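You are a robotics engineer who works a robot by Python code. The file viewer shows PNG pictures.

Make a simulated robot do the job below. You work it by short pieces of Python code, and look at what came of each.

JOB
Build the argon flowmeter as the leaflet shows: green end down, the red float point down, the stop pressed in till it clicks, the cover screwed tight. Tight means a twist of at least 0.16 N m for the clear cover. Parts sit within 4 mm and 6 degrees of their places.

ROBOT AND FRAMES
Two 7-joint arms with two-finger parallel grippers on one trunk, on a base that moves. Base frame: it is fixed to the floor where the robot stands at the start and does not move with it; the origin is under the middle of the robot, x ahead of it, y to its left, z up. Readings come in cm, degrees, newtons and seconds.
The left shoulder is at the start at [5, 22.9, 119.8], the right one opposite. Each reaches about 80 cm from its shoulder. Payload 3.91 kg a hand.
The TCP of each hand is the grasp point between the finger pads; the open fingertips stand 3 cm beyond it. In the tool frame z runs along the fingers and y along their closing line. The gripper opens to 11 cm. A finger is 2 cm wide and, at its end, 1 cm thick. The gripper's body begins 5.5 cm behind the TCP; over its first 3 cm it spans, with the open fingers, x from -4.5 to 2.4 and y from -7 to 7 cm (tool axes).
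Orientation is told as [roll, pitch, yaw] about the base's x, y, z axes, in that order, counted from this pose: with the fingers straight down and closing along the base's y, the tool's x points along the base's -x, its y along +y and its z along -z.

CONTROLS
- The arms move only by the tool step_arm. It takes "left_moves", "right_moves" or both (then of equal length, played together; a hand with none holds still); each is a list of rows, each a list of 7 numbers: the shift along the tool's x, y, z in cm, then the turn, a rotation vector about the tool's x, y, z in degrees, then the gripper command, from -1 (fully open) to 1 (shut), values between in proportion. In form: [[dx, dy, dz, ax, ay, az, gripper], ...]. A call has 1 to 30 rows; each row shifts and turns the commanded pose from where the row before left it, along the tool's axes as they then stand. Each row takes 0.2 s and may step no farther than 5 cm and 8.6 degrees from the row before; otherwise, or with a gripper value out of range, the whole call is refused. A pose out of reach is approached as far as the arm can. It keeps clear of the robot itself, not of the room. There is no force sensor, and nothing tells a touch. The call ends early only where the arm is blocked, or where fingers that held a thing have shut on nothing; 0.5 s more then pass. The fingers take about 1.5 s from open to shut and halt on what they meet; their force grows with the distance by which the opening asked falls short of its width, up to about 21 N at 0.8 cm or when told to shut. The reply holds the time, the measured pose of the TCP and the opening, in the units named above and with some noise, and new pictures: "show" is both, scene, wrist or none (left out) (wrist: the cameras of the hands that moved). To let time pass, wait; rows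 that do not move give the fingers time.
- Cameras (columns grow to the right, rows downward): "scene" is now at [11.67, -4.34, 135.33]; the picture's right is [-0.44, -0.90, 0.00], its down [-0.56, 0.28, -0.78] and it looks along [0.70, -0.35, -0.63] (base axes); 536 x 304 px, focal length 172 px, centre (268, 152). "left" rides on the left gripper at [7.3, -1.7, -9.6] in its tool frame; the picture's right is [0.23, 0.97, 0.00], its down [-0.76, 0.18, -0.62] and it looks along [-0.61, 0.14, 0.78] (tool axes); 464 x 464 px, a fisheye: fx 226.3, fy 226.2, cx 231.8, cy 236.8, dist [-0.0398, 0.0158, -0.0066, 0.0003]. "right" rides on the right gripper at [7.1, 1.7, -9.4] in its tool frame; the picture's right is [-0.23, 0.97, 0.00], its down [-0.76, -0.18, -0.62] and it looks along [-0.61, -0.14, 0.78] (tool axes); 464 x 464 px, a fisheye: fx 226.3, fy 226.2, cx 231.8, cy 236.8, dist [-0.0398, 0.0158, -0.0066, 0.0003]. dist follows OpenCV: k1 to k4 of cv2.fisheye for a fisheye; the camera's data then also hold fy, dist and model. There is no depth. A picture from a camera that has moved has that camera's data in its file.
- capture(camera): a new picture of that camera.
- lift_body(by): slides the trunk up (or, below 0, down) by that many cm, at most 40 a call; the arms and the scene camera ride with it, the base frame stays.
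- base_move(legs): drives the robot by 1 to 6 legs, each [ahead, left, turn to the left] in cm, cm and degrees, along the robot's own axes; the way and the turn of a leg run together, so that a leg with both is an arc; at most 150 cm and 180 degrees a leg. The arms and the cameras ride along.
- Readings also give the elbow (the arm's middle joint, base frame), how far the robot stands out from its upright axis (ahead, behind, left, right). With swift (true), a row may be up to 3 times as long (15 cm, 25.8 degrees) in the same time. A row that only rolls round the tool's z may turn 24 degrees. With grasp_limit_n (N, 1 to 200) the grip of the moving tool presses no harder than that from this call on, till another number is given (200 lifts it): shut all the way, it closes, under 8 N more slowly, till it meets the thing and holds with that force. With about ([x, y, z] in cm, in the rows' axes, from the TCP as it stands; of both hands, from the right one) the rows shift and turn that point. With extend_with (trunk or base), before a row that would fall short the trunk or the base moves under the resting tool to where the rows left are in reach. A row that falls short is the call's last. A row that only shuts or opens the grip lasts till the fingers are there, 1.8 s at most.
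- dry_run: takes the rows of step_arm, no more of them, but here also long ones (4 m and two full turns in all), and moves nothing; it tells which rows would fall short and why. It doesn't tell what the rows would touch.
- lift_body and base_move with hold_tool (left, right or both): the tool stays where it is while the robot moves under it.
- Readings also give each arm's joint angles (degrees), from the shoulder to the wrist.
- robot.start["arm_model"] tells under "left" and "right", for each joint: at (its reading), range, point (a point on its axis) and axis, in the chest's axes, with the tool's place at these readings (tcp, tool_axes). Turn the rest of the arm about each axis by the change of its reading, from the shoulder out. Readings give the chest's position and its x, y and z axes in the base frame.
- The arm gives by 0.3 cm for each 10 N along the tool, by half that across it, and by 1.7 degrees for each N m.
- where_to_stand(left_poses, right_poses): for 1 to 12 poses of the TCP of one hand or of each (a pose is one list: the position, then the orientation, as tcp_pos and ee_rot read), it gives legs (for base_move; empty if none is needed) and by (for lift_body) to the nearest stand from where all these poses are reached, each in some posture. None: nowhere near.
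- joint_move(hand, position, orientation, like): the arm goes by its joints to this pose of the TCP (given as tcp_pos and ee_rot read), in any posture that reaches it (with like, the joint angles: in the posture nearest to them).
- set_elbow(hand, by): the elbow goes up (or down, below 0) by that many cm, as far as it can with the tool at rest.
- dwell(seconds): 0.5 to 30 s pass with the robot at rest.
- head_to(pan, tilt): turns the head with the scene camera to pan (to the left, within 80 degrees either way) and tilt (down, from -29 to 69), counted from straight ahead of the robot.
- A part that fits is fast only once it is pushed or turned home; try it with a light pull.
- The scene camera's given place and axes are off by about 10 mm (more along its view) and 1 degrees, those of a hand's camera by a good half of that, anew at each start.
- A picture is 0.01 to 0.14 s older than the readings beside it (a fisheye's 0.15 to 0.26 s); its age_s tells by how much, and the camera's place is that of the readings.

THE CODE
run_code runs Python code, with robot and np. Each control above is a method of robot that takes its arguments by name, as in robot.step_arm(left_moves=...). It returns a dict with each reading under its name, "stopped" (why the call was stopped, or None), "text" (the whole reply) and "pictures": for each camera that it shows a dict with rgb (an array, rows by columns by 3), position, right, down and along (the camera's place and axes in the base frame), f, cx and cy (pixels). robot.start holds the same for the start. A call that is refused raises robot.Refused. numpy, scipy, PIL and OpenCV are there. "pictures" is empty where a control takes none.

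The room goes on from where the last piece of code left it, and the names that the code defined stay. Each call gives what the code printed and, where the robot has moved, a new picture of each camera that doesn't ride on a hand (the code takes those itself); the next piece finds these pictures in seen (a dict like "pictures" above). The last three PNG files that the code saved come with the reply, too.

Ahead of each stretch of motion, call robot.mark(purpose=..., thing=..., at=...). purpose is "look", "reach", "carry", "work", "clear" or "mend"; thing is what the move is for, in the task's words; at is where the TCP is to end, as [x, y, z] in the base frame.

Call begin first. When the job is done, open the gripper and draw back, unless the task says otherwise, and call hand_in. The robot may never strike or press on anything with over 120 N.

Request:
begin()

```text
The code runs in /workdir/runs/start0.
clock: 0.0
left_tcp_pos: [40.91, -8.1, 112.33]
left_ee_rot: [0.1, 0.0, 0.1]
left_width: 10.99
left_joint angles: [104.4, 0.4, -85.8, 81.5, -76.3, 96.2, -97.5]
left_elbow: [35.16, 21.25, 127.95]
right_tcp_pos: [31.75, -36.03, 118.81]
right_ee_rot: [-0.1, 0.1, 0.0]
right_width: 11.01
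right_joint angles: [-5.2, 107.7, 31.7, 118.0, -61.5, 103.4, -142.8]
right_elbow: [7.73, -52.2, 129.94]
trunk travel left (down, up): [-41.8, 8.5]
robot x, y, heading: [-0.15, 0.15, -0.1]
stands out: [45.4, 29.5, 29.5, 59.2]
chest position: [0.11, -0.1, 119.74]
chest axes: [[1.0, 0.0, 0.0], [0.0, 1.0, 0.0], [0.0, 0.0, 1.0]]
head pan, tilt: [-26.4, 38.8]
at 0 s; pictures: scene
```

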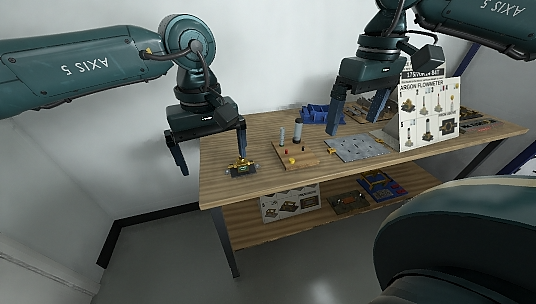

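```python
from PIL import Image
import cv2, json
print(robot.start.keys())
print(robot.start['text'])
print(robot.start['arm_model'])
def save(p,name,scale=2,crop=None):
    im=Image.fromarray(p['rgb'])
    if crop: im=im.crop(crop)
    im=im.resize((int(im.width*scale),int(im.height*scale)),Image.LANCZOS); im.save(name)
P={}
for c in ['scene','left','right']:
    r=robot.capture(camera=c); P[c]=r['pictures'][c]
    print({k:v for k,v in P[c].items() if k!='rgb'})
    save(P[c],c+'.png',3 if c=='scene' else 2)
```

```text
dict_keys(['stopped', 'text', 'clock', 'left_tcp_pos', 'left_ee_rot', 'left_width', 'left_joint angles', 'left_elbow', 'right_tcp_pos', 'right_ee_rot', 'right_width', 'right_joint angles', 'right_elbow', 'trunk travel left (down, up)', 'robot x, y, heading', 'stands out', 'chest position', 'chest axes', 'head pan, tilt', 'pictures', 'arm_model'])
clock: 0.0
left_tcp_pos: [40.91, -8.1, 112.33]
left_ee_rot: [0.1, 0.0, 0.1]
left_width: 10.99
left_joint angles: [104.4, 0.4, -85.8, 81.5, -76.3, 96.2, -97.5]
left_elbow: [35.16, 21.25, 127.95]
right_tcp_pos: [31.75, -36.03, 118.81]
right_ee_rot: [-0.1, 0.1, 0.0]
right_width: 11.01
right_joint angles: [-5.2, 107.7, 31.7, 118.0, -61.5, 103.4, -142.8]
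right_elbow: [7.73, -52.2, 129.94]
trunk travel left (down, up): [-41.8, 8.5]
robot x, y, heading: [-0.15, 0.15, -0.1]
stands out: [45.4, 29.5, 29.5, 59.2]
chest position: [0.11, -0.1, 119.74]
chest axes: [[1.0, 0.0, 0.0], [0.0, 1.0, 0.0], [0.0, 0.0, 1.0]]
head pan, tilt: [-26.4, 38.8]
{'left': {'at': [104.42, 0.36, -85.84, 81.48, -76.3, 96.18, -97.51], 'range': [[-66.0, 170.0], [-23.0, 147.0], [-147.0, 147.0], [2.0, 144.0], [-164.0, 164.0], [-115.0, 115.0], [-172.0, 172.0]], 'point': [[5.0, 16.46, 0.0], [5.0, 22.9, 0.0], [14.01, 22.96, 2.32], [35.0, 21.1, 7.86], [38.18, 11.95, 9.37], [40.86, -8.16, 11.57], [40.86, -8.16, 6.07]], 'axis': [[0.0, -1.0, 0.0], [-0.249, 0.0, 0.9685], [-0.9685, -0.0062, -0.249], [0.2488, -0.0726, -0.9658], [-0.1315, 0.9854, -0.108], [0.9912, 0.1323, 0.0001], [-0.0001, 0.0003, 1.0]], 'slides': [False, False, False, False, False, False, False], 'tcp': [40.87, -8.16, -7.43], 'tool_axes': [[-1.0, -0.0015, -0.0001], [-0.0015, 1.0, -0.0003], [0.0001, -0.0003, -1.0]]}, 'right': {'at': [-5.21, 107.66, 31.74, 117.99, -61.52, 103.4, -142.84], 'range': [[-66.0, 170.0], [-23.0, 147.0], [-147.0, 147.0], [2.0, 144.0], [-164.0, 164.0], [-115.0, 115.0], [-172.0, 172.0]], 'point': [[5.0, -16.46, 0.0], [5.0, -22.9, 0.0], [5.26, -31.76, 2.81], [7.64, -52.12, 10.21], [15.97, -48.01, 13.35], [31.78, -36.01, 18.06], [31.78, -36.02, 12.56]], 'axis': [[0.0, -1.0, 0.0], [-0.9959, 0.0, 0.0908], [0.0275, -0.9529, 0.3021], [-0.4503, 0.258, 0.8548], [0.7752, 0.588, 0.2309], [-0.6042, 0.7968, -0.0009], [-0.0001, -0.0012, -1.0]], 'slides': [False, False, False, False, False, False, False], 'tcp': [31.78, -36.04, -0.94], 'tool_axes': [[-1.0, -0.0003, 0.0001], [-0.0003, 1.0, -0.0012], [-0.0001, -0.0012, -1.0]]}}
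{'position': array([ 11.67,  -4.34, 135.33]), 'right': array([-0.4449, -0.8956,  0.    ]), 'down': array([-0.5614,  0.2789, -0.7791]), 'along': array([ 0.6978, -0.3467, -0.6269]), 'f': 172.4, 'cx': 268.0, 'cy': 152.0, 'age_s': 0.086}
{'position': array([ 33.56,  -9.9 , 121.82]), 'right': array([-2.277e-01,  9.737e-01,  2.000e-04]), 'down': array([0.762 , 0.1781, 0.6226]), 'along': array([ 0.6062,  0.1419, -0.7825]), 'f': 226.3, 'cx': 231.8, 'cy': 236.8, 'fy': 226.2, 'dist': array([-0.0398,  0.0158, -0.0066,  0.0003]), 'model': 'fisheye', 'age_s': 0.158}
{'position': array([ 24.54, -34.34, 128.24]), 'right': array([ 2.250e-01,  9.744e-01, -7.000e-04]), 'down': array([ 0.7621, -0.1755,  0.6232]), 'along': array([ 0.6071, -0.1407, -0.7821]), 'f': 226.3, 'cx': 231.8, 'cy': 236.8, 'fy': 226.2, 'dist': array([-0.0398,  0.0158, -0.0066,  0.0003]), 'model': 'fisheye', 'age_s': 0.212}
at 0 s; pictures: scene.png, left.png, right.png
```

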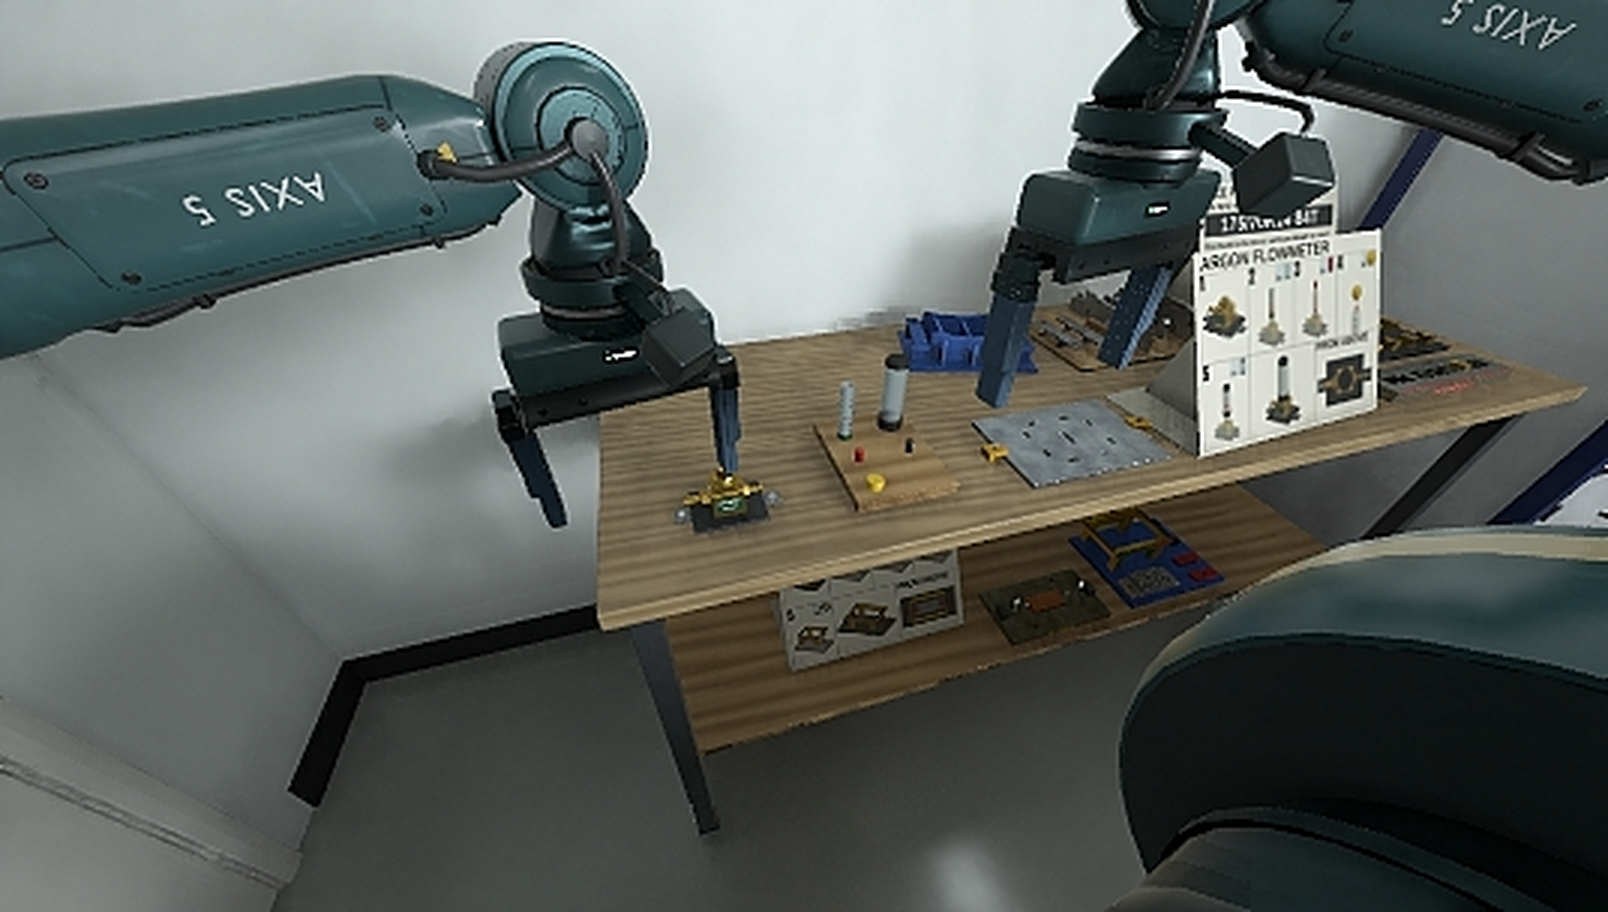

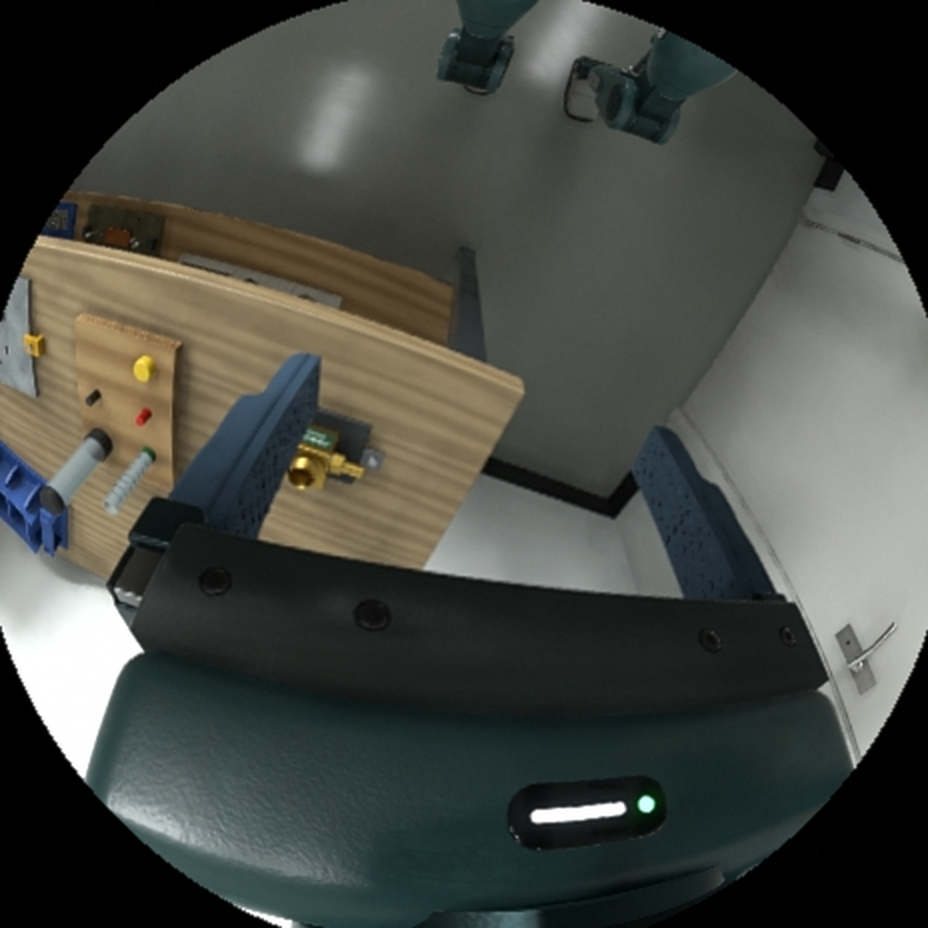

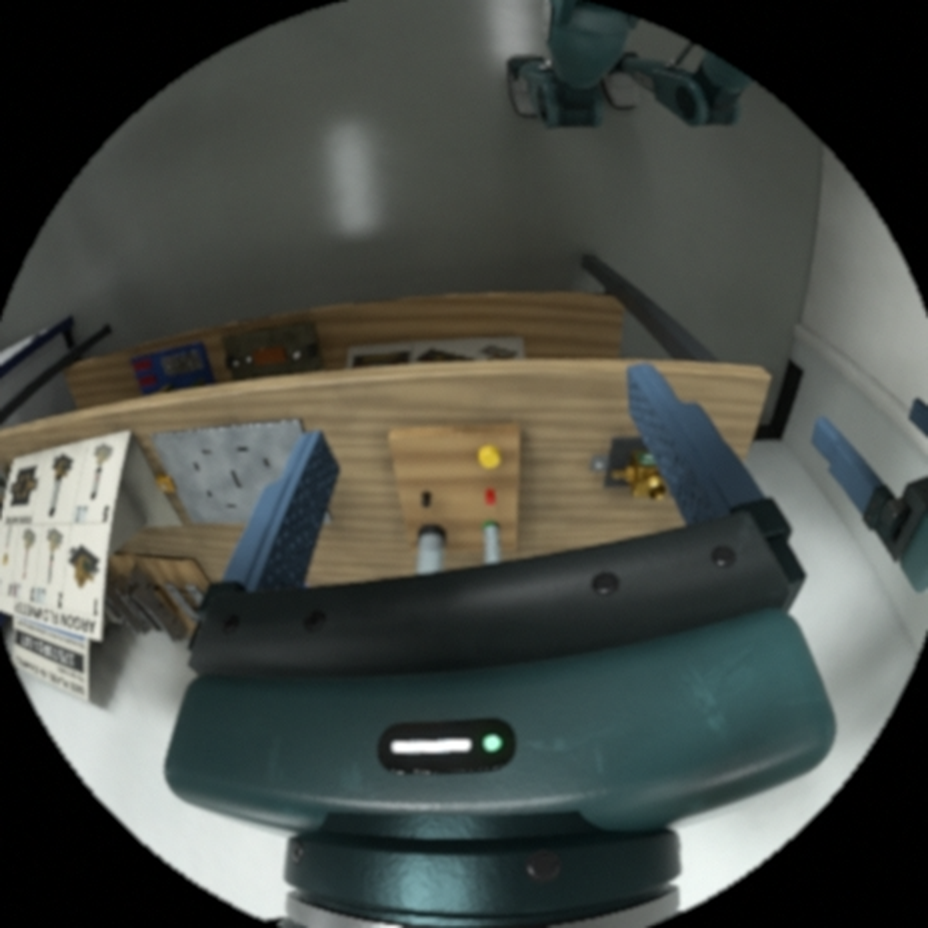

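```python
def cap(c,n=6):
    ps=[robot.capture(camera=c)['pictures'][c] for _ in range(n)]
    p=dict(ps[-1]); p['rgb']=np.mean([q['rgb'].astype(float) for q in ps],0).round().astype(np.uint8)
    for k in ['position','right','down','along']:
        p[k]=np.mean([q[k] for q in ps],0)
    return p
P0={c:cap(c,8) for c in ['scene','left','right']}
save(P0['scene'],'a.png',10,(385,60,475,160))
save(P0['scene'],'b.png',9,(215,105,330,185))
save(P0['right'],'c.png',7,(0,200,110,360))
```

```text
at 0 s; pictures: a.png, b.png, c.png
```

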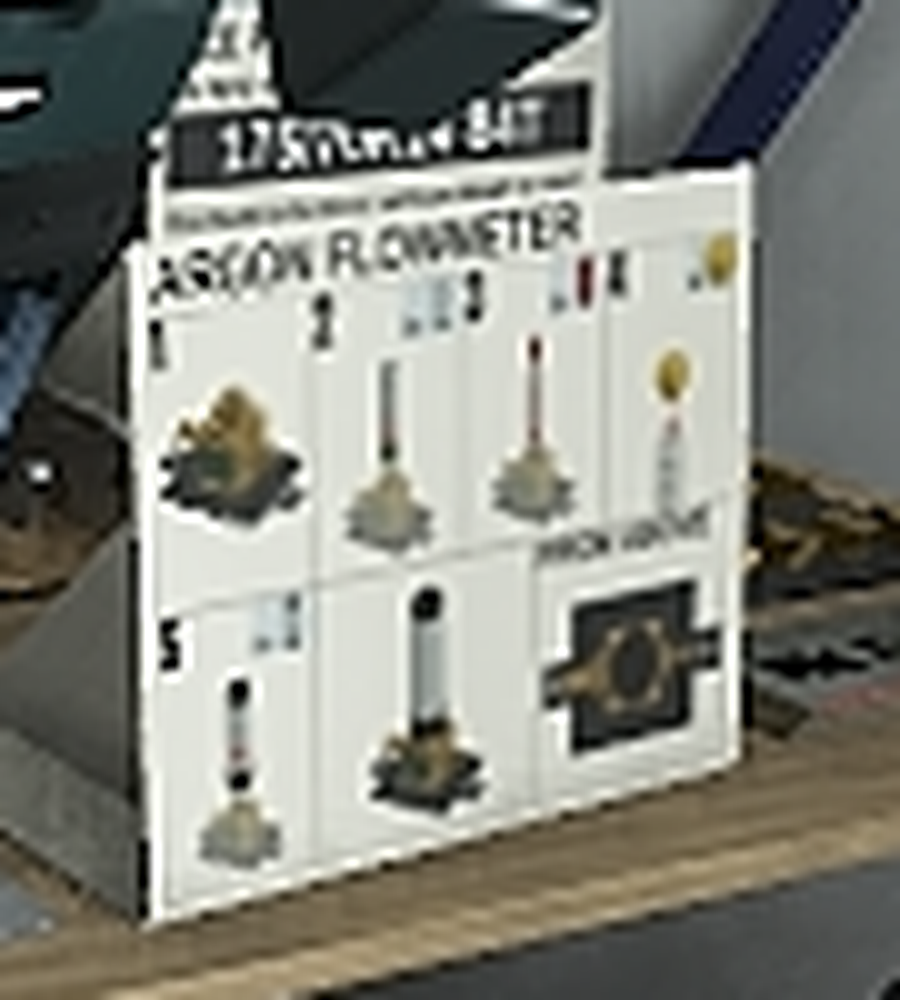

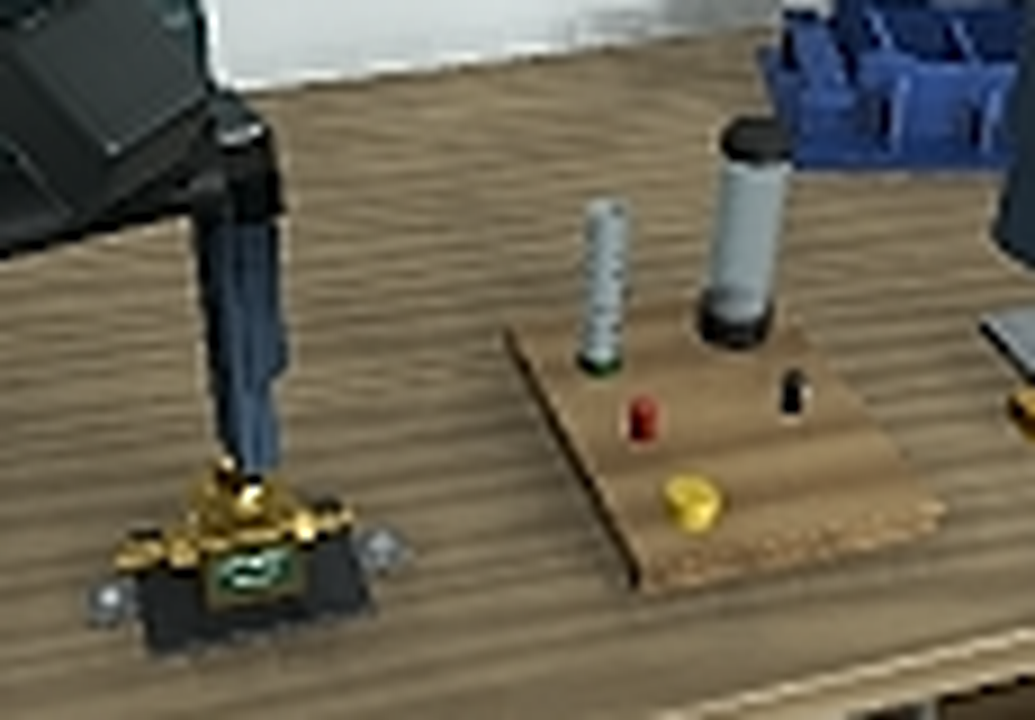

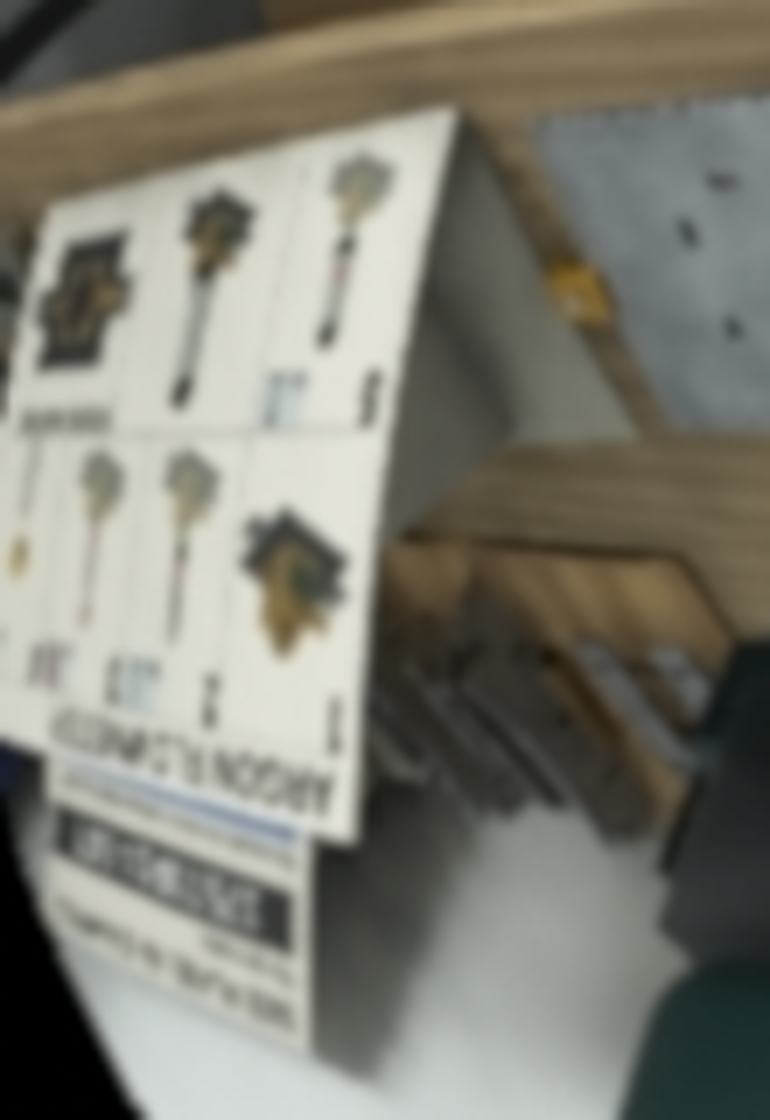

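```python
from PIL import ImageDraw
def ray(p,u,v):
    if p.get('model')=='fisheye':
        K=np.array([[p['f'],0,p['cx']],[0,p['fy'],p['cy']],[0,0,1.]])
        x=(u-p['cx'])/p['f']; y=(v-p['cy'])/p['fy']; td=np.hypot(x,y); k=p['dist']; t=td
        for _ in range(20):
            t=t-(t*(1+k[0]*t**2+k[1]*t**4+k[2]*t**6+k[3]*t**8)-td)/(1+3*k[0]*t**2+5*k[1]*t**4+7*k[2]*t**6+9*k[3]*t**8)
        s=np.sin(t)/max(td,1e-9); d=np.array([x*s,y*s,np.cos(t)])
    else:
        d=np.array([(u-p['cx'])/p['f'],(v-p['cy'])/p['f'],1.])
    w=d[0]*p['right']+d[1]*p['down']+d[2]*p['along']
    return np.array(p['position']),w/np.linalg.norm(w)
def proj(p,X):
    X=np.asarray(X,float); d=X-p['position']
    x=d@p['right'];y=d@p['down'];z=d@p['along']
    if p.get('model')=='fisheye':
        r=np.hypot(x,y); t=np.arctan2(r,z); k=p['dist']
        td=t*(1+k[0]*t**2+k[1]*t**4+k[2]*t**6+k[3]*t**8)
        return np.stack([p['cx']+p['f']*td*x/r,p['cy']+p['fy']*td*y/r],-1)
    return np.stack([p['cx']+p['f']*x/z,p['cy']+p['f']*y/z],-1)
def tri(obs):
    A=np.zeros((3,3));b=np.zeros(3)
    for p,u,v in obs:
        o,d=ray(p,u,v); M=np.eye(3)-np.outer(d,d); A+=M;b+=M@o
    X=np.linalg.solve(A,b)
    return X.round(2),[(proj(p,X)-[u,v]).round(1) for p,u,v in obs]
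def onz(p,u,v,z):
    o,d=ray(p,u,v); return (o+d*(z-o[2])/d[2]).round(2)
def zoom(p,name,crop,scale,step=10,pts=None,lines=None):
    im=Image.fromarray(p['rgb']).crop(crop); im=im.resize((im.width*scale,im.height*scale),Image.BICUBIC)
    d=ImageDraw.Draw(im)
    f=lambda u,v:((u-crop[0]+.5)*scale,(v-crop[1]+.5)*scale)
    for u in range(-(-crop[0]//step)*step,crop[2],step):
        x=f(u,0)[0]; d.line([x,0,x,8],fill='yellow'); d.text((x+2,8),str(u),fill='yellow')
    for v in range(-(-crop[1]//step)*step,crop[3],step):
        y=f(0,v)[1]; d.line([0,y,8,y],fill='yellow'); d.text((10,y-5),str(v),fill='yellow')
    for q in (pts if pts is not None else []):
        x,y=f(*q); d.ellipse([x-2,y-2,x+2,y+2],outline='magenta')
    for L in (lines or []):
        d.line([f(*q) for q in L],fill='cyan',width=1)
    im.save(name)
zoom(P0['left'],'a.png',(10,145,110,265),9)
zoom(P0['left'],'b.png',(125,185,205,260),12)
zoom(P0['right'],'c.png',(185,200,345,295),7)
```

```text
at 0 s; pictures: a.png, b.png, c.png
```

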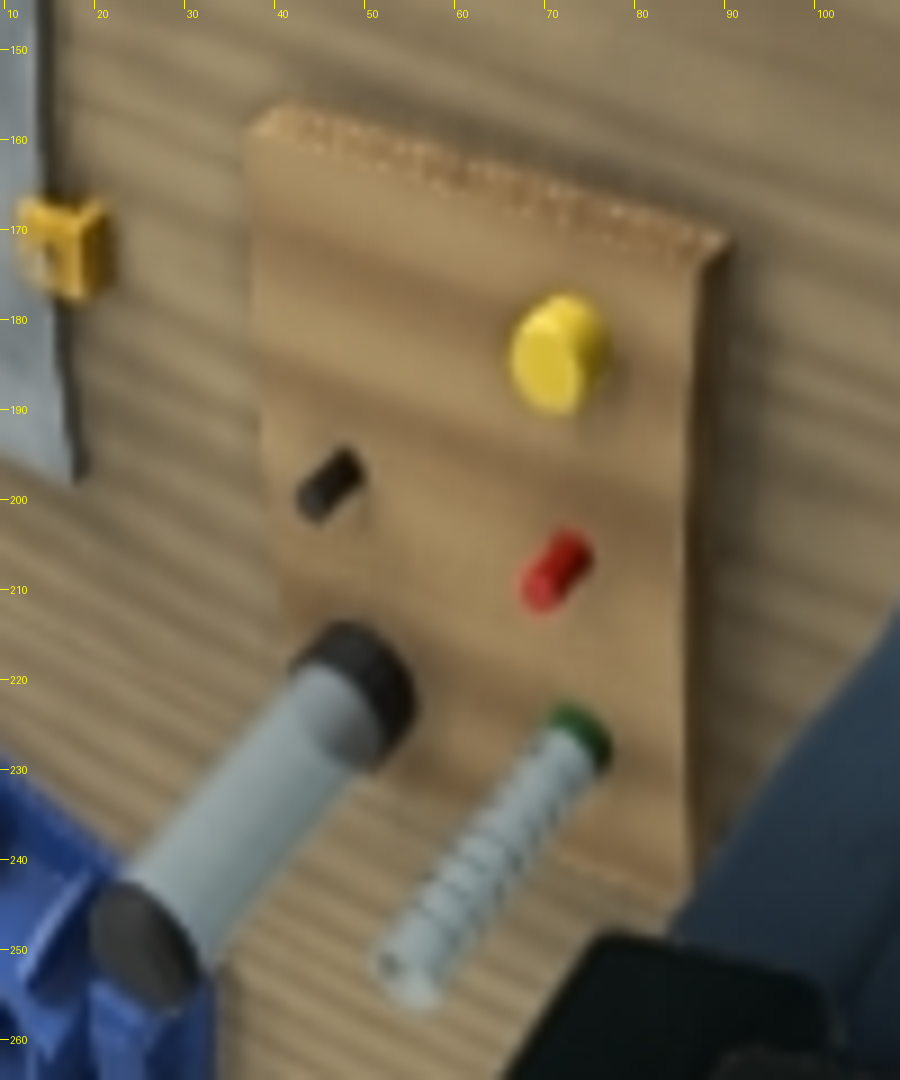

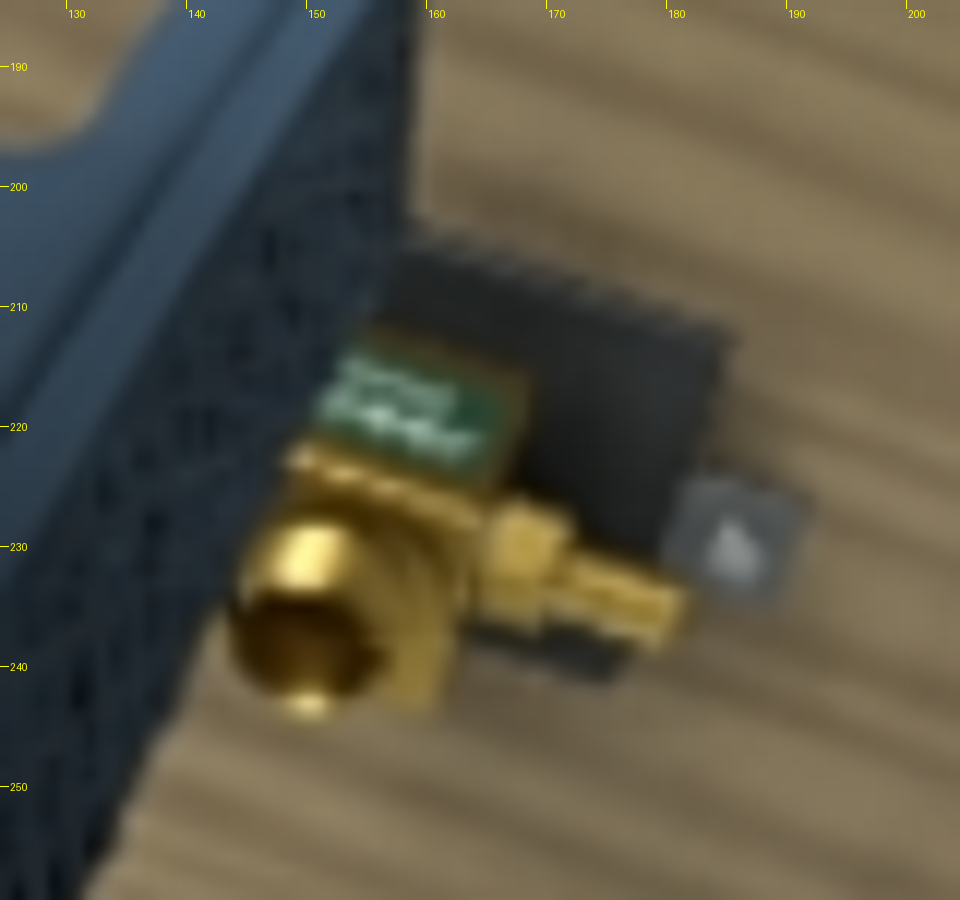

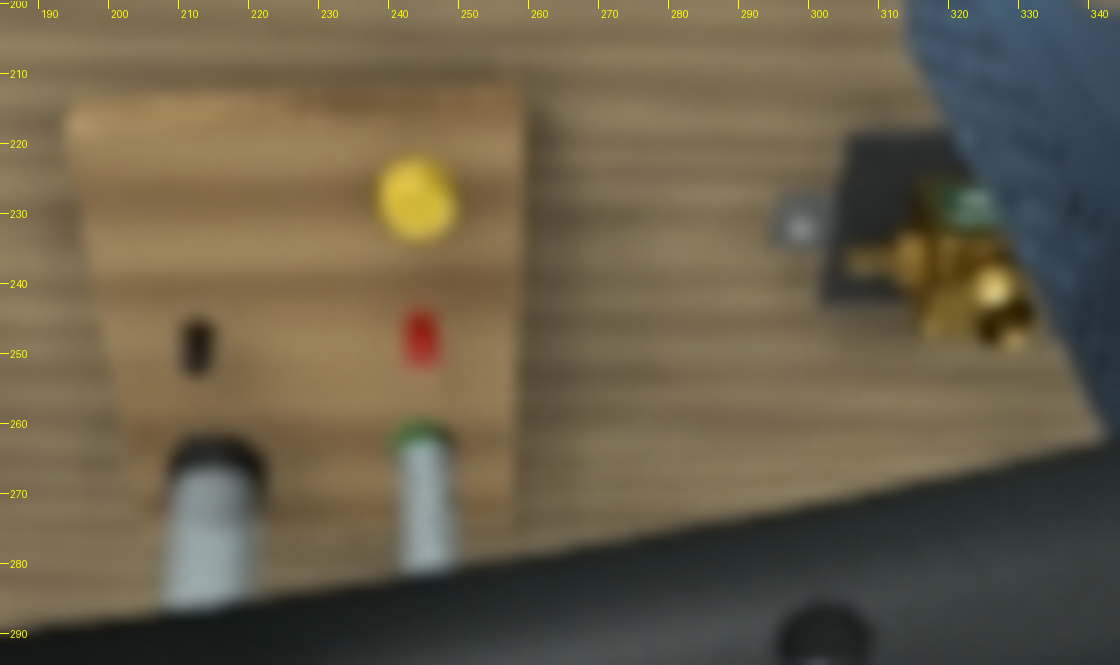

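```python
S,L,R=P0['scene'],P0['left'],P0['right']
sc=lambda x,y:(215+x/9-.5,105+y/9-.5)
obs={
'stop_top':[(S,*sc(692,495)),(L,70.2,185.3),(R,244.2,229.3)],
'red_top':[(S,*sc(641,405)),(L,69.5,210),(R,244.8,250.2)],
'red_bot':[(S,*sc(641,432)),(L,73,206),(R,244.7,246.2)],
'black_top':[(S,*sc(795,376)),(L,44.2,200.2),(R,212.6,251.5)],
'tube_bot':[(S,*sc(600,366)),(L,74,226.3),(R,245,263)],
'tube_top':[(S,*sc(608,207)),(L,54.8,253)],
'cover_top':[(S,*sc(757,135)),(L,25.3,249.8)],
'cover_bot':[(S,*sc(734,330)),(L,50,220.5),(R,215.5,267.5)],
'rack_fl_bot':[(S,*sc(640,595)),(L,90.5,170.7),(R,259.3,211.5)],
'rack_fr_top':[(S,*sc(943,503)),(L,37.5,159),(R,194,217.3)],
'sock_top':[(L,149.7,239),(R,328.7,245.3)],
'screwR':[(S,*sc(381,546)),(R,299,232)],
'screwL':[(S,*sc(111,599)),(L,185.5,230.5)],
}
for k,o in obs.items(): print(k,*tri(o))
```

```text
stop_top [ 55.18 -38.07  87.42] [array([2.6, 0.9]), array([1.5, 2.2]), array([2.2, 1.1])]
red_top [ 61.15 -39.04  87.96] [array([2.8, 1.3]), array([1.6, 2.5]), array([2.3, 1.6])]
red_bot [ 61.08 -39.03  86.42] [array([2.6, 1. ]), array([1.5, 2.4]), array([2.1, 1.2])]
black_top [ 59.25 -46.55  88.55] [array([2.3, 1.2]), array([0.8, 2.1]), array([2.2, 1.4])]
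tube_bot [ 67.1  -40.14  86.2 ] [array([2.4, 0.9]), array([1.8, 2.1]), array([1.7, 1.2])]
tube_top [ 59.92 -34.24 101.32] [array([-0.1,  0.9]), array([-1. ,  1.7])]
cover_top [ 60.94 -42.39 102.11] [array([0. , 1.3]), array([-1. ,  2.4])]
cover_bot [ 66.45 -48.03  86.65] [array([2.3, 0.5]), array([1.5, 1.7]), array([1.8, 0.8])]
rack_fl_bot [ 52.72 -33.97  84.94] [array([2.6, 0.8]), array([1.6, 2.6]), array([2.1, 0.8])]
rack_fr_top [ 49.87 -48.29  86.94] [array([2.1, 1.2]), array([0.2, 1.7]), array([2.3, 1.5])]
sock_top [ 62.03 -19.18  90.12] [array([ 0.2, -0.6]), array([0.1, 0.5])]
screwR [ 63.15 -24.81  82.7 ] [array([0.8, 1.3]), array([1. , 2.4])]
screwL [ 60.23 -11.84  88.39] [array([ 2.2, -0.2]), array([4. , 1.8])]
at 0 s; pictures: none, as the robot has not moved
```

```python
zoom(L,'a.png',(215,110,345,300),5)
zoom(R,'b.png',(280,115,420,240),7)
zoom(S,'c.png',(180,120,330,290),6)
```

```text
at 0 s; pictures: a.png, b.png, c.png
```

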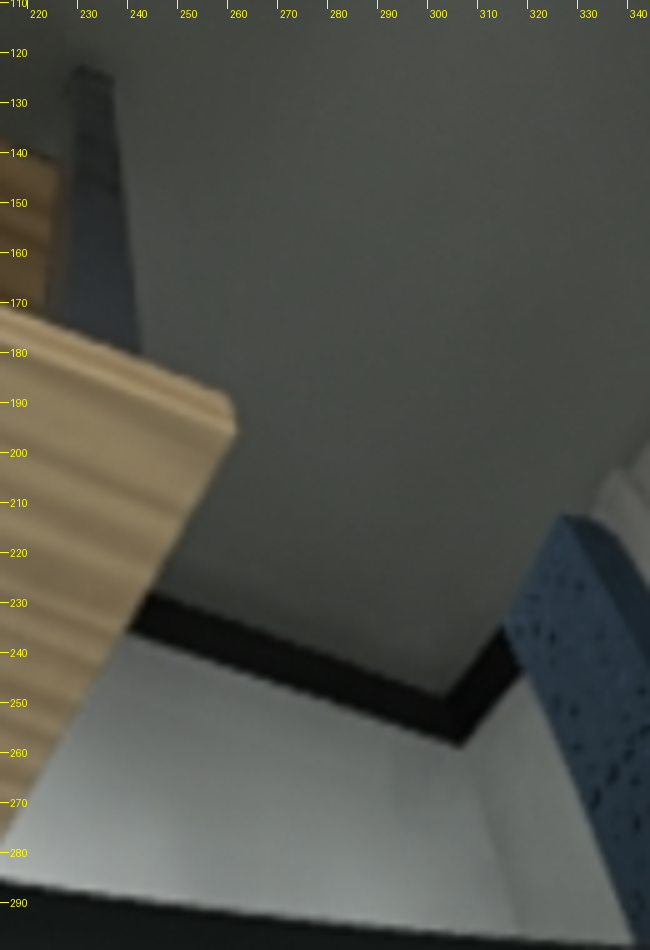

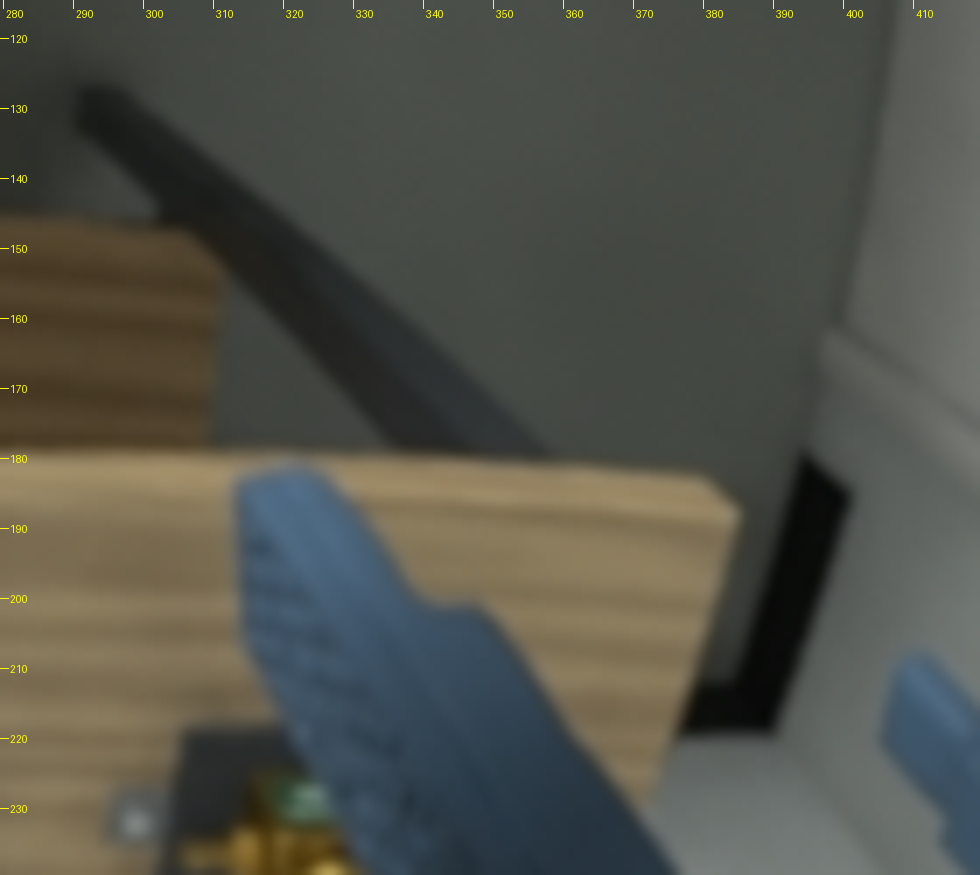

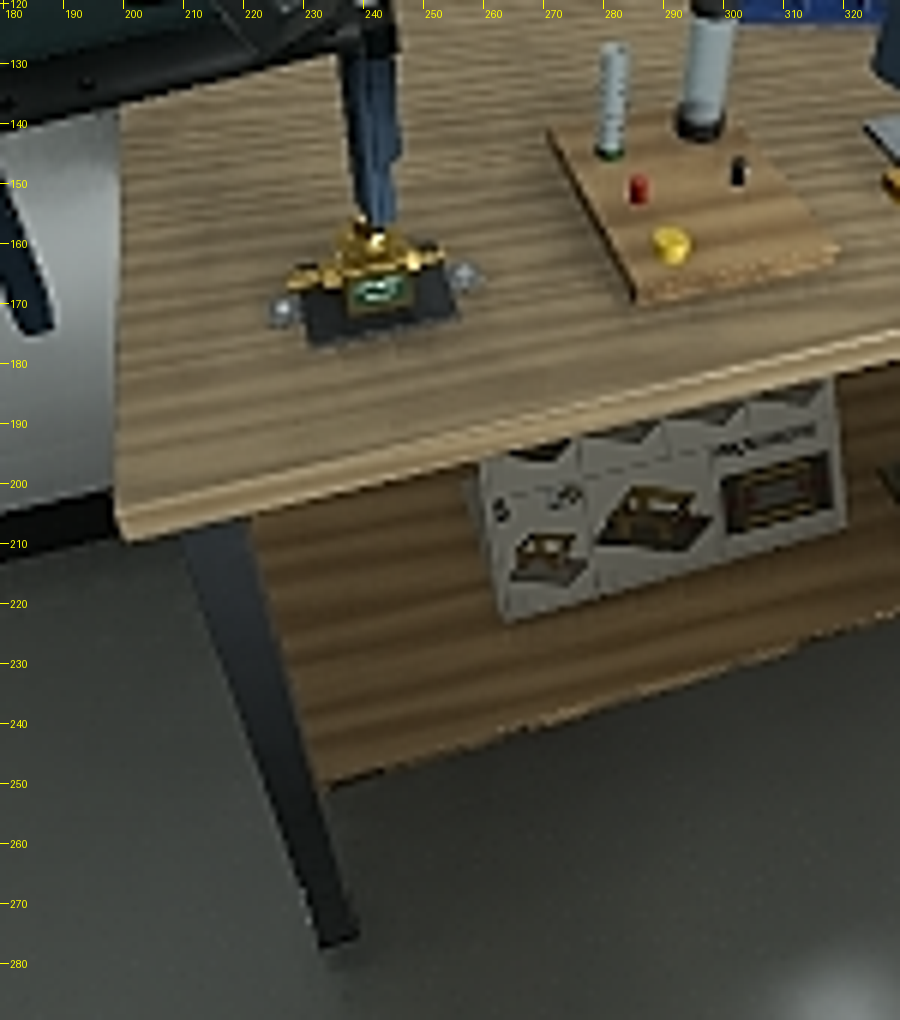

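```python
from scipy.spatial.transform import Rotation as Rot
from scipy.optimize import least_squares
obs['tcorner']=[(S,198.5,204.3),(L,262,196.3),(R,385.3,188.3)]
obs['wallc']=[(S,122,227),(L,303,249),(R,384,212)]
obs['wallc2']=[(S,114.3,220),(L,307,259),(R,390.2,219.3)]
obs['leg']=[(S,232.7,278),(L,237,125),(R,296,126.5)]
obs['plateFL']=[(S,230.5,176.7),(L,185.3,212.8)]
obs['plateFR']=[(S,256,171.5),(R,305.7,219)]
def adj(p,x):
    q=dict(p); Rm=Rot.from_rotvec(np.radians(x[3:6])).as_matrix()
    q['position']=p['position']+x[:3]
    for k in['right','down','along']: q[k]=Rm@p[k]
    return q
names=list(obs); X0=np.array([tri(obs[k])[0] for k in names])
cams=[S,L,R]
def res(x):
    cs={id(c):adj(c,x[6*i:6*i+6]) for i,c in enumerate(cams)}
    X=dict(zip(names,x[18:].reshape(-1,3))); r=[]
    for k in names:
        for p,u,v in obs[k]: r+=list((proj(cs[id(p)],X[k])-[u,v])/0.5)
    r+=list(x[:6]/0.7)+list(x[6:18]/0.35)
    for a,b in[('tube_top','tube_bot'),('cover_top','cover_bot'),('red_top','red_bot')]: r+=list((X[a]-X[b])[:2]/0.1)
    r+=[X['leg'][2]/.3,X['wallc'][2]/.3,(X['screwL'][2]-X['screwR'][2])/.1,(X['plateFL'][2]-X['plateFR'][2])/.1,(X['tcorner'][2]-X['rack_fl_bot'][2])/.1]
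    return np.array(r)
s=least_squares(res,np.r_[np.zeros(18),X0.ravel()],loss='soft_l1')
print(s.cost,s.x[:18].reshape(3,6).round(2))
W=dict(zip(names,s.x[18:].reshape(-1,3)))
for k in names: print(k,W[k].round(2))
S2,L2,R2=[adj(c,s.x[6*i:6*i+6]) for i,c in enumerate(cams)]
zt=W['tcorner'][2]
print(onz(S2,329,174,zt),onz(S2,528,130,zt),onz(S2,399.5,152,zt),onz(S2,458,136,zt),onz(S2,240,114,zt),onz(S2,105,268,0),onz(S2,310,123,zt))
```

```text
14.015434709799534 [[-0.18 -0.9  -1.27 -0.32 -0.01 -0.36]
 [ 0.28 -0.06 -0.12  0.08  0.08  0.14]
 [-0.2   0.24  0.49  0.28  0.02  0.  ]]
stop_top [ 54.77 -38.08  87.56]
red_top [ 60.6  -39.05  88.11]
red_bot [ 60.59 -39.05  86.56]
black_top [ 59.06 -46.71  88.3 ]
tube_bot [ 66.48 -40.08  86.46]
tube_top [ 66.5  -40.05  95.75]
cover_top [ 65.97 -48.04  97.88]
cover_bot [ 65.99 -48.03  86.8 ]
rack_fl_bot [ 52.29 -33.99  85.16]
rack_fr_top [ 49.84 -48.6   86.45]
sock_top [ 61.51 -18.86  90.93]
screwR [ 60.57 -24.97  84.95]
screwL [ 62.76 -12.86  84.95]
tcorner [51.61 -0.1  85.14]
wallc [1.2698e+02 6.7160e+01 3.0000e-02]
wallc2 [125.81  66.6   11.96]
leg [ 5.375e+01 -2.170e+00 -4.000e-02]
plateFL [ 58.26 -13.31  85.37]
plateFR [ 56.72 -23.12  85.36]
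[ 42.97 -48.23  85.14] [  19.78 -169.33   85.14] [ 39.23 -86.82  85.14] [  33.96 -127.29   85.14] [107.75 -34.47  85.14] [98.01 73.3   0.  ] [ 79.08 -66.75  85.14]
at 0 s; pictures: none, as the robot has not moved
```

```python
print([onz(R2,u,v,z) for u,v,z in[(283,63,8),(355,62,8),(255,50,8)]],[onz(L2,u,v,8) for u,v in[(238,45),(328,70),(290,60)]])
AM=robot.start['arm_model']
R0=np.diag([-1.,1,-1])
def RM(rpy): return Rot.from_euler('xyz',rpy,degrees=True).as_matrix()@R0
def RPY(M): return Rot.from_matrix(M@R0).as_euler('xyz',degrees=True)
def fk(h,q):
    m=AM[h]; Rm=np.eye(3); t=np.zeros(3); pts=[]
    for i in range(7):
        a=np.array(m['axis'][i]); a/=np.linalg.norm(a); p=np.array(m['point'][i]); pts.append(Rm@p+t)
        Ri=Rot.from_rotvec(a*np.radians(q[i]-m['at'][i])).as_matrix()
        t=t+Rm@(p-Ri@p); Rm=Rm@Ri
    return Rm@np.array(m['tcp'])+t, Rm@np.array(m['tool_axes']).T, np.array(pts)
def ik(h,pos,M,chest,head,q0):
    C=Rot.from_euler('z',head,degrees=True).as_matrix(); p=C.T@(np.array(pos)-chest); Mm=C.T@M
    rg=np.array(AM[h]['range']); q0=np.clip(q0,rg[:,0]+1,rg[:,1]-1)
    def f(q):
        a,b,_=fk(h,q); return np.r_[a-p,np.degrees(Rot.from_matrix(b@Mm.T).as_rotvec())*.3,(q-q0)*.002]
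    s=least_squares(f,q0,bounds=(rg[:,0],rg[:,1])); return s.x.round(0),np.linalg.norm(s.fun[:6]).round(2),(C@fk(h,s.x)[2][3]+chest).round(0)
chest=np.array([15.5,-4.5,119.7]);head=-10
for nm,p in[('tube',[66.5,-40,96.5]),('red',[60.6,-39,90]),('stop',[54.8,-38,89.6]),('cover',[66,-48,99]),('body',[61.5,-18.9,101]),('bodyhi',[61.5,-18.9,117])]:
    print(nm,*ik('right',p,RM([0,0,-20]),chest,head,np.array(AM['right']['at'])))
def look_pose(cam,hd,tilt):
    z=np.array([np.cos(np.radians(hd))*np.cos(np.radians(tilt)),np.sin(np.radians(hd))*np.cos(np.radians(tilt)),-np.sin(np.radians(tilt))])
    x=np.array([0,0,1.]);x-=z*(x@z);x/=np.linalg.norm(x); M=np.c_[x,np.cross(z,x),z]
    return np.array(cam)-M@np.array([7.3,-1.7,-9.6]),M
for hd in(-90,-100,-110):
    p,M=look_pose([67.5,-1,101.5],hd,7); print(hd,p.round(1),RPY(M).round(0),*ik('left',p,M,chest,head,np.array(AM['left']['at'])))
print(robot.where_to_stand(right_poses=[[66,-48,99,0,0,-20],[61.5,-18.9,117,0,0,-20],[66.5,-40,96.5,0,0,-20]])['text'])
```

```text
[array([15.26, -5.16,  8.  ]), array([14.95, 37.26,  8.  ]), array([  6.02, -17.65,   8.  ])] [array([ 10.97, -12.22,   8.  ]), array([ 8.43, 33.04,  8.  ]), array([11.27, 13.23,  8.  ])]
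tube [ -66.  147.   41.   79.  -60.   58. -141.] 1.57 [ 38. -48. 129.]
red [ -66.  147.   31.   91.  -64.   46. -133.] 0.94 [ 38. -48. 129.]
stop [ -66.  140.   34.  103.  -77.   49. -121.] 0.0 [ 36. -51. 128.]
cover [ -66.  146.   37.   65.  -53.   66. -156.] 0.0 [ 38. -48. 129.]
body [ -66.  147.   62.  106.  -75.   59. -105.] 5.56 [ 38. -47. 130.]
bodyhi [ -66.  147.   87.   96.  -70.   86. -106.] 4.69 [ 38. -47. 131.]
-90 [65.8 -9.6 93.1] [-0. 83. 90.] [ 39.  35. -57.  82. -43.  42. -92.] 0.0 [ 45.  30. 100.]
-100 [64.3 -9.2 93.1] [-0. 83. 80.] [ 43.  34. -60.  77. -39.  54. -95.] 0.0 [ 46.  29. 101.]
-110 [62.9 -8.5 93.1] [-0. 83. 70.] [ 47.  32. -64.  72. -37.  65. -98.] 0.0 [ 47.  28. 102.]
legs: [[22.5, 0.0, 0.0]]
by: 0.0
at 0 s; pictures: scene
```

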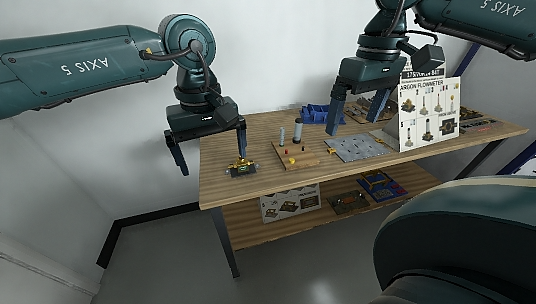

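```python
zoom(L,'a.png',(200,0,380,90),6);zoom(R,'b.png',(230,0,410,90),6)
for chest in(np.array([15.5,-4.5,119.7]),np.array([19.5,-5,119.7])):
  for nm,p in[('tube',[66.5,-40,96.5]),('red',[60.6,-39,90]),('stop',[54.8,-38,89.6]),('cover',[66,-48,99]),('body',[61.5,-18.9,101]),('bodyhi',[61.5,-18.9,115])]:
    print(nm,*ik('right',p,RM([0,0,-20]),chest,head,np.array([70,35,-55,70,-55,80,-140])))
```

```text
tube [  80.   39.  -81.   72.  -98.   90. -137.] 0.0 [ 38. -50. 116.]
red [  69.   47.  -79.   88. -104.   85. -130.] 0.0 [ 34. -52. 112.]
stop [  64.   54.  -76.  103. -106.   86. -123.] 0.0 [ 30. -55. 111.]
cover [  82.   44.  -79.   65.  -97.   93. -149.] 0.0 [ 36. -52. 117.]
body [  85.   22.  -82.   90.  -95.   96. -103.] 0.0 [ 44. -43. 117.]
bodyhi [ 100.   20.  -78.   84.  -82.  107. -104.] 0.0 [ 44. -42. 125.]
tube [  77.   45.  -78.   85.  -99.   92. -131.] 0.0 [ 39. -53. 115.]
red [  66.   52.  -77.   98. -105.   86. -125.] 0.0 [ 35. -55. 112.]
stop [  60.   59.  -74.  112. -108.   86. -119.] 0.0 [ 31. -56. 111.]
cover [  79.   51.  -75.   79.  -98.   94. -143.] 0.0 [ 37. -55. 116.]
body [ 83.  26. -81. 100. -95.  97. -96.] 0.0 [ 47. -45. 116.]
bodyhi [ 99.  23. -76.  94. -80. 107. -96.] 0.0 [ 47. -44. 125.]
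at 0 s; pictures: a.png, b.png
```

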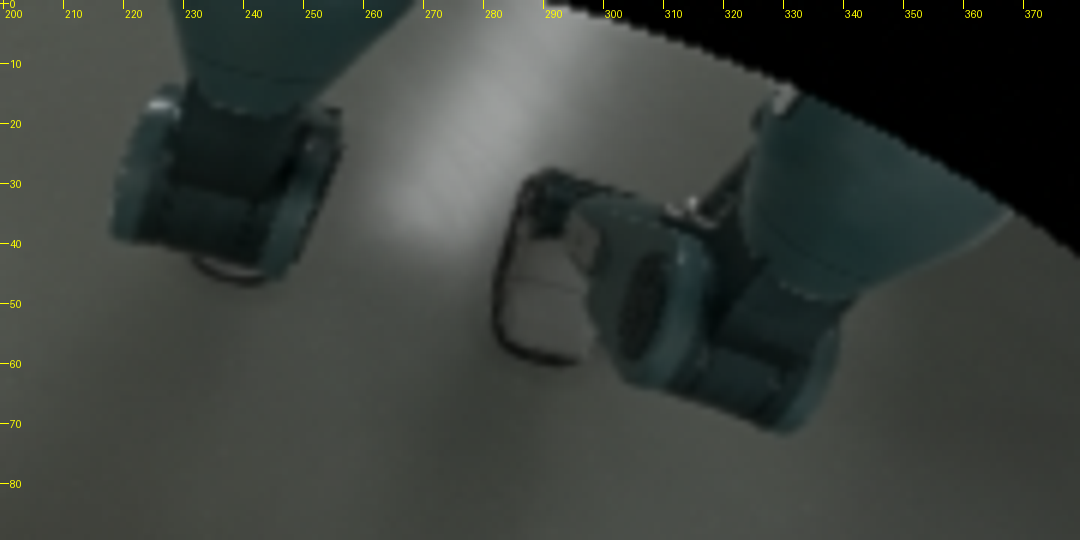

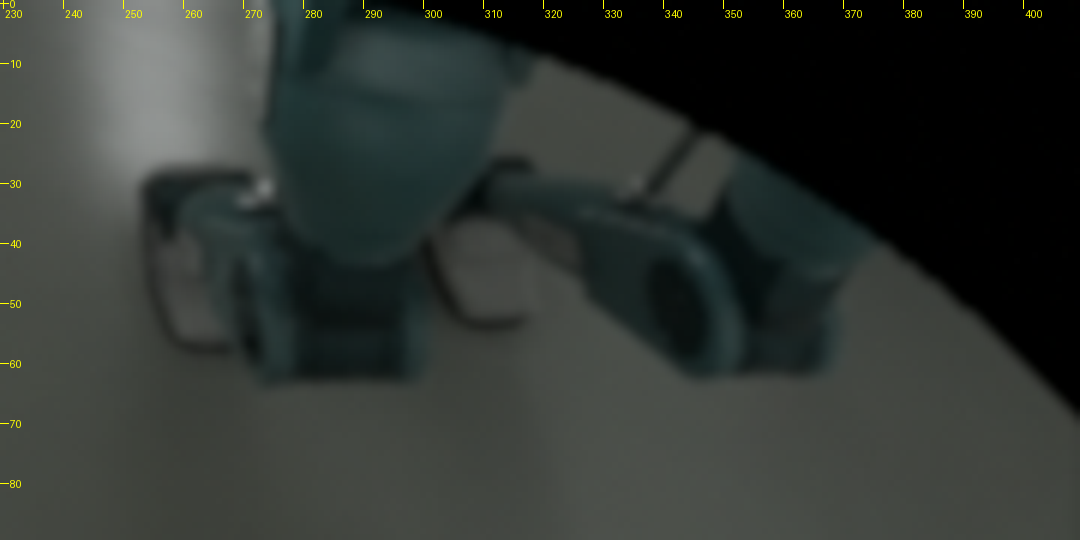

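```python
robot.mark(purpose='reach',thing='flow tube with the green end',at=[66.5,-40,104])
r=robot.base_move(legs=[[16.5,-3,-10]])
print(r['text'])
def cap(c,n=6):
    rs=[robot.capture(camera=c) for _ in range(n)]
    ps=[r['pictures'][c] for r in rs]
    p=dict(ps[-1]); p['img']=np.mean([q['rgb'].astype(np.float32) for q in ps],0); p['rgb']=p['img'].round().astype(np.uint8)
    for k in ['position','right','down','along']:
        p[k]=np.mean([q[k] for q in ps],0)
    p['sd']=np.std([q['position'] for q in ps],0); p['cam']=c; p['r']=rs[-1]
    return p
P1={c:cap(c,8) for c in ['scene','left','right']}
print(P1['left']['r']['text'],P1['left']['sd'])
save(P1['left'],'a.png');save(P1['right'],'b.png');save(P1['scene'],'c.png',3)
```

```text
clock: 1.7
left_tcp_pos: [54.67, -19.43, 112.41]
left_ee_rot: [0.0, -0.1, -9.7]
left_width: 10.99
left_joint angles: [104.4, 0.3, -85.8, 81.5, -76.3, 96.2, -97.5]
left_elbow: [53.98, 10.46, 127.74]
right_tcp_pos: [40.9, -45.23, 118.89]
right_ee_rot: [-0.2, 0.0, -9.7]
right_width: 11.01
right_joint angles: [-5.2, 107.7, 31.7, 118.0, -61.5, 103.4, -142.8]
right_elbow: [14.78, -56.9, 130.05]
trunk travel left (down, up): [-41.8, 8.5]
robot x, y, heading: [15.81, -4.37, -9.7]
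stands out: [45.4, 29.5, 29.5, 59.2]
chest position: [15.79, -4.36, 119.75]
chest axes: [[0.9854, -0.1704, -0.0006], [0.1704, 0.9854, 0.0003], [0.0005, -0.0004, 1.0]]
head pan, tilt: [-26.4, 38.8]
taken [0.00000000e+00 0.00000000e+00 2.84217094e-14]
at 2 s; pictures: scene, a.png, b.png, c.png
```

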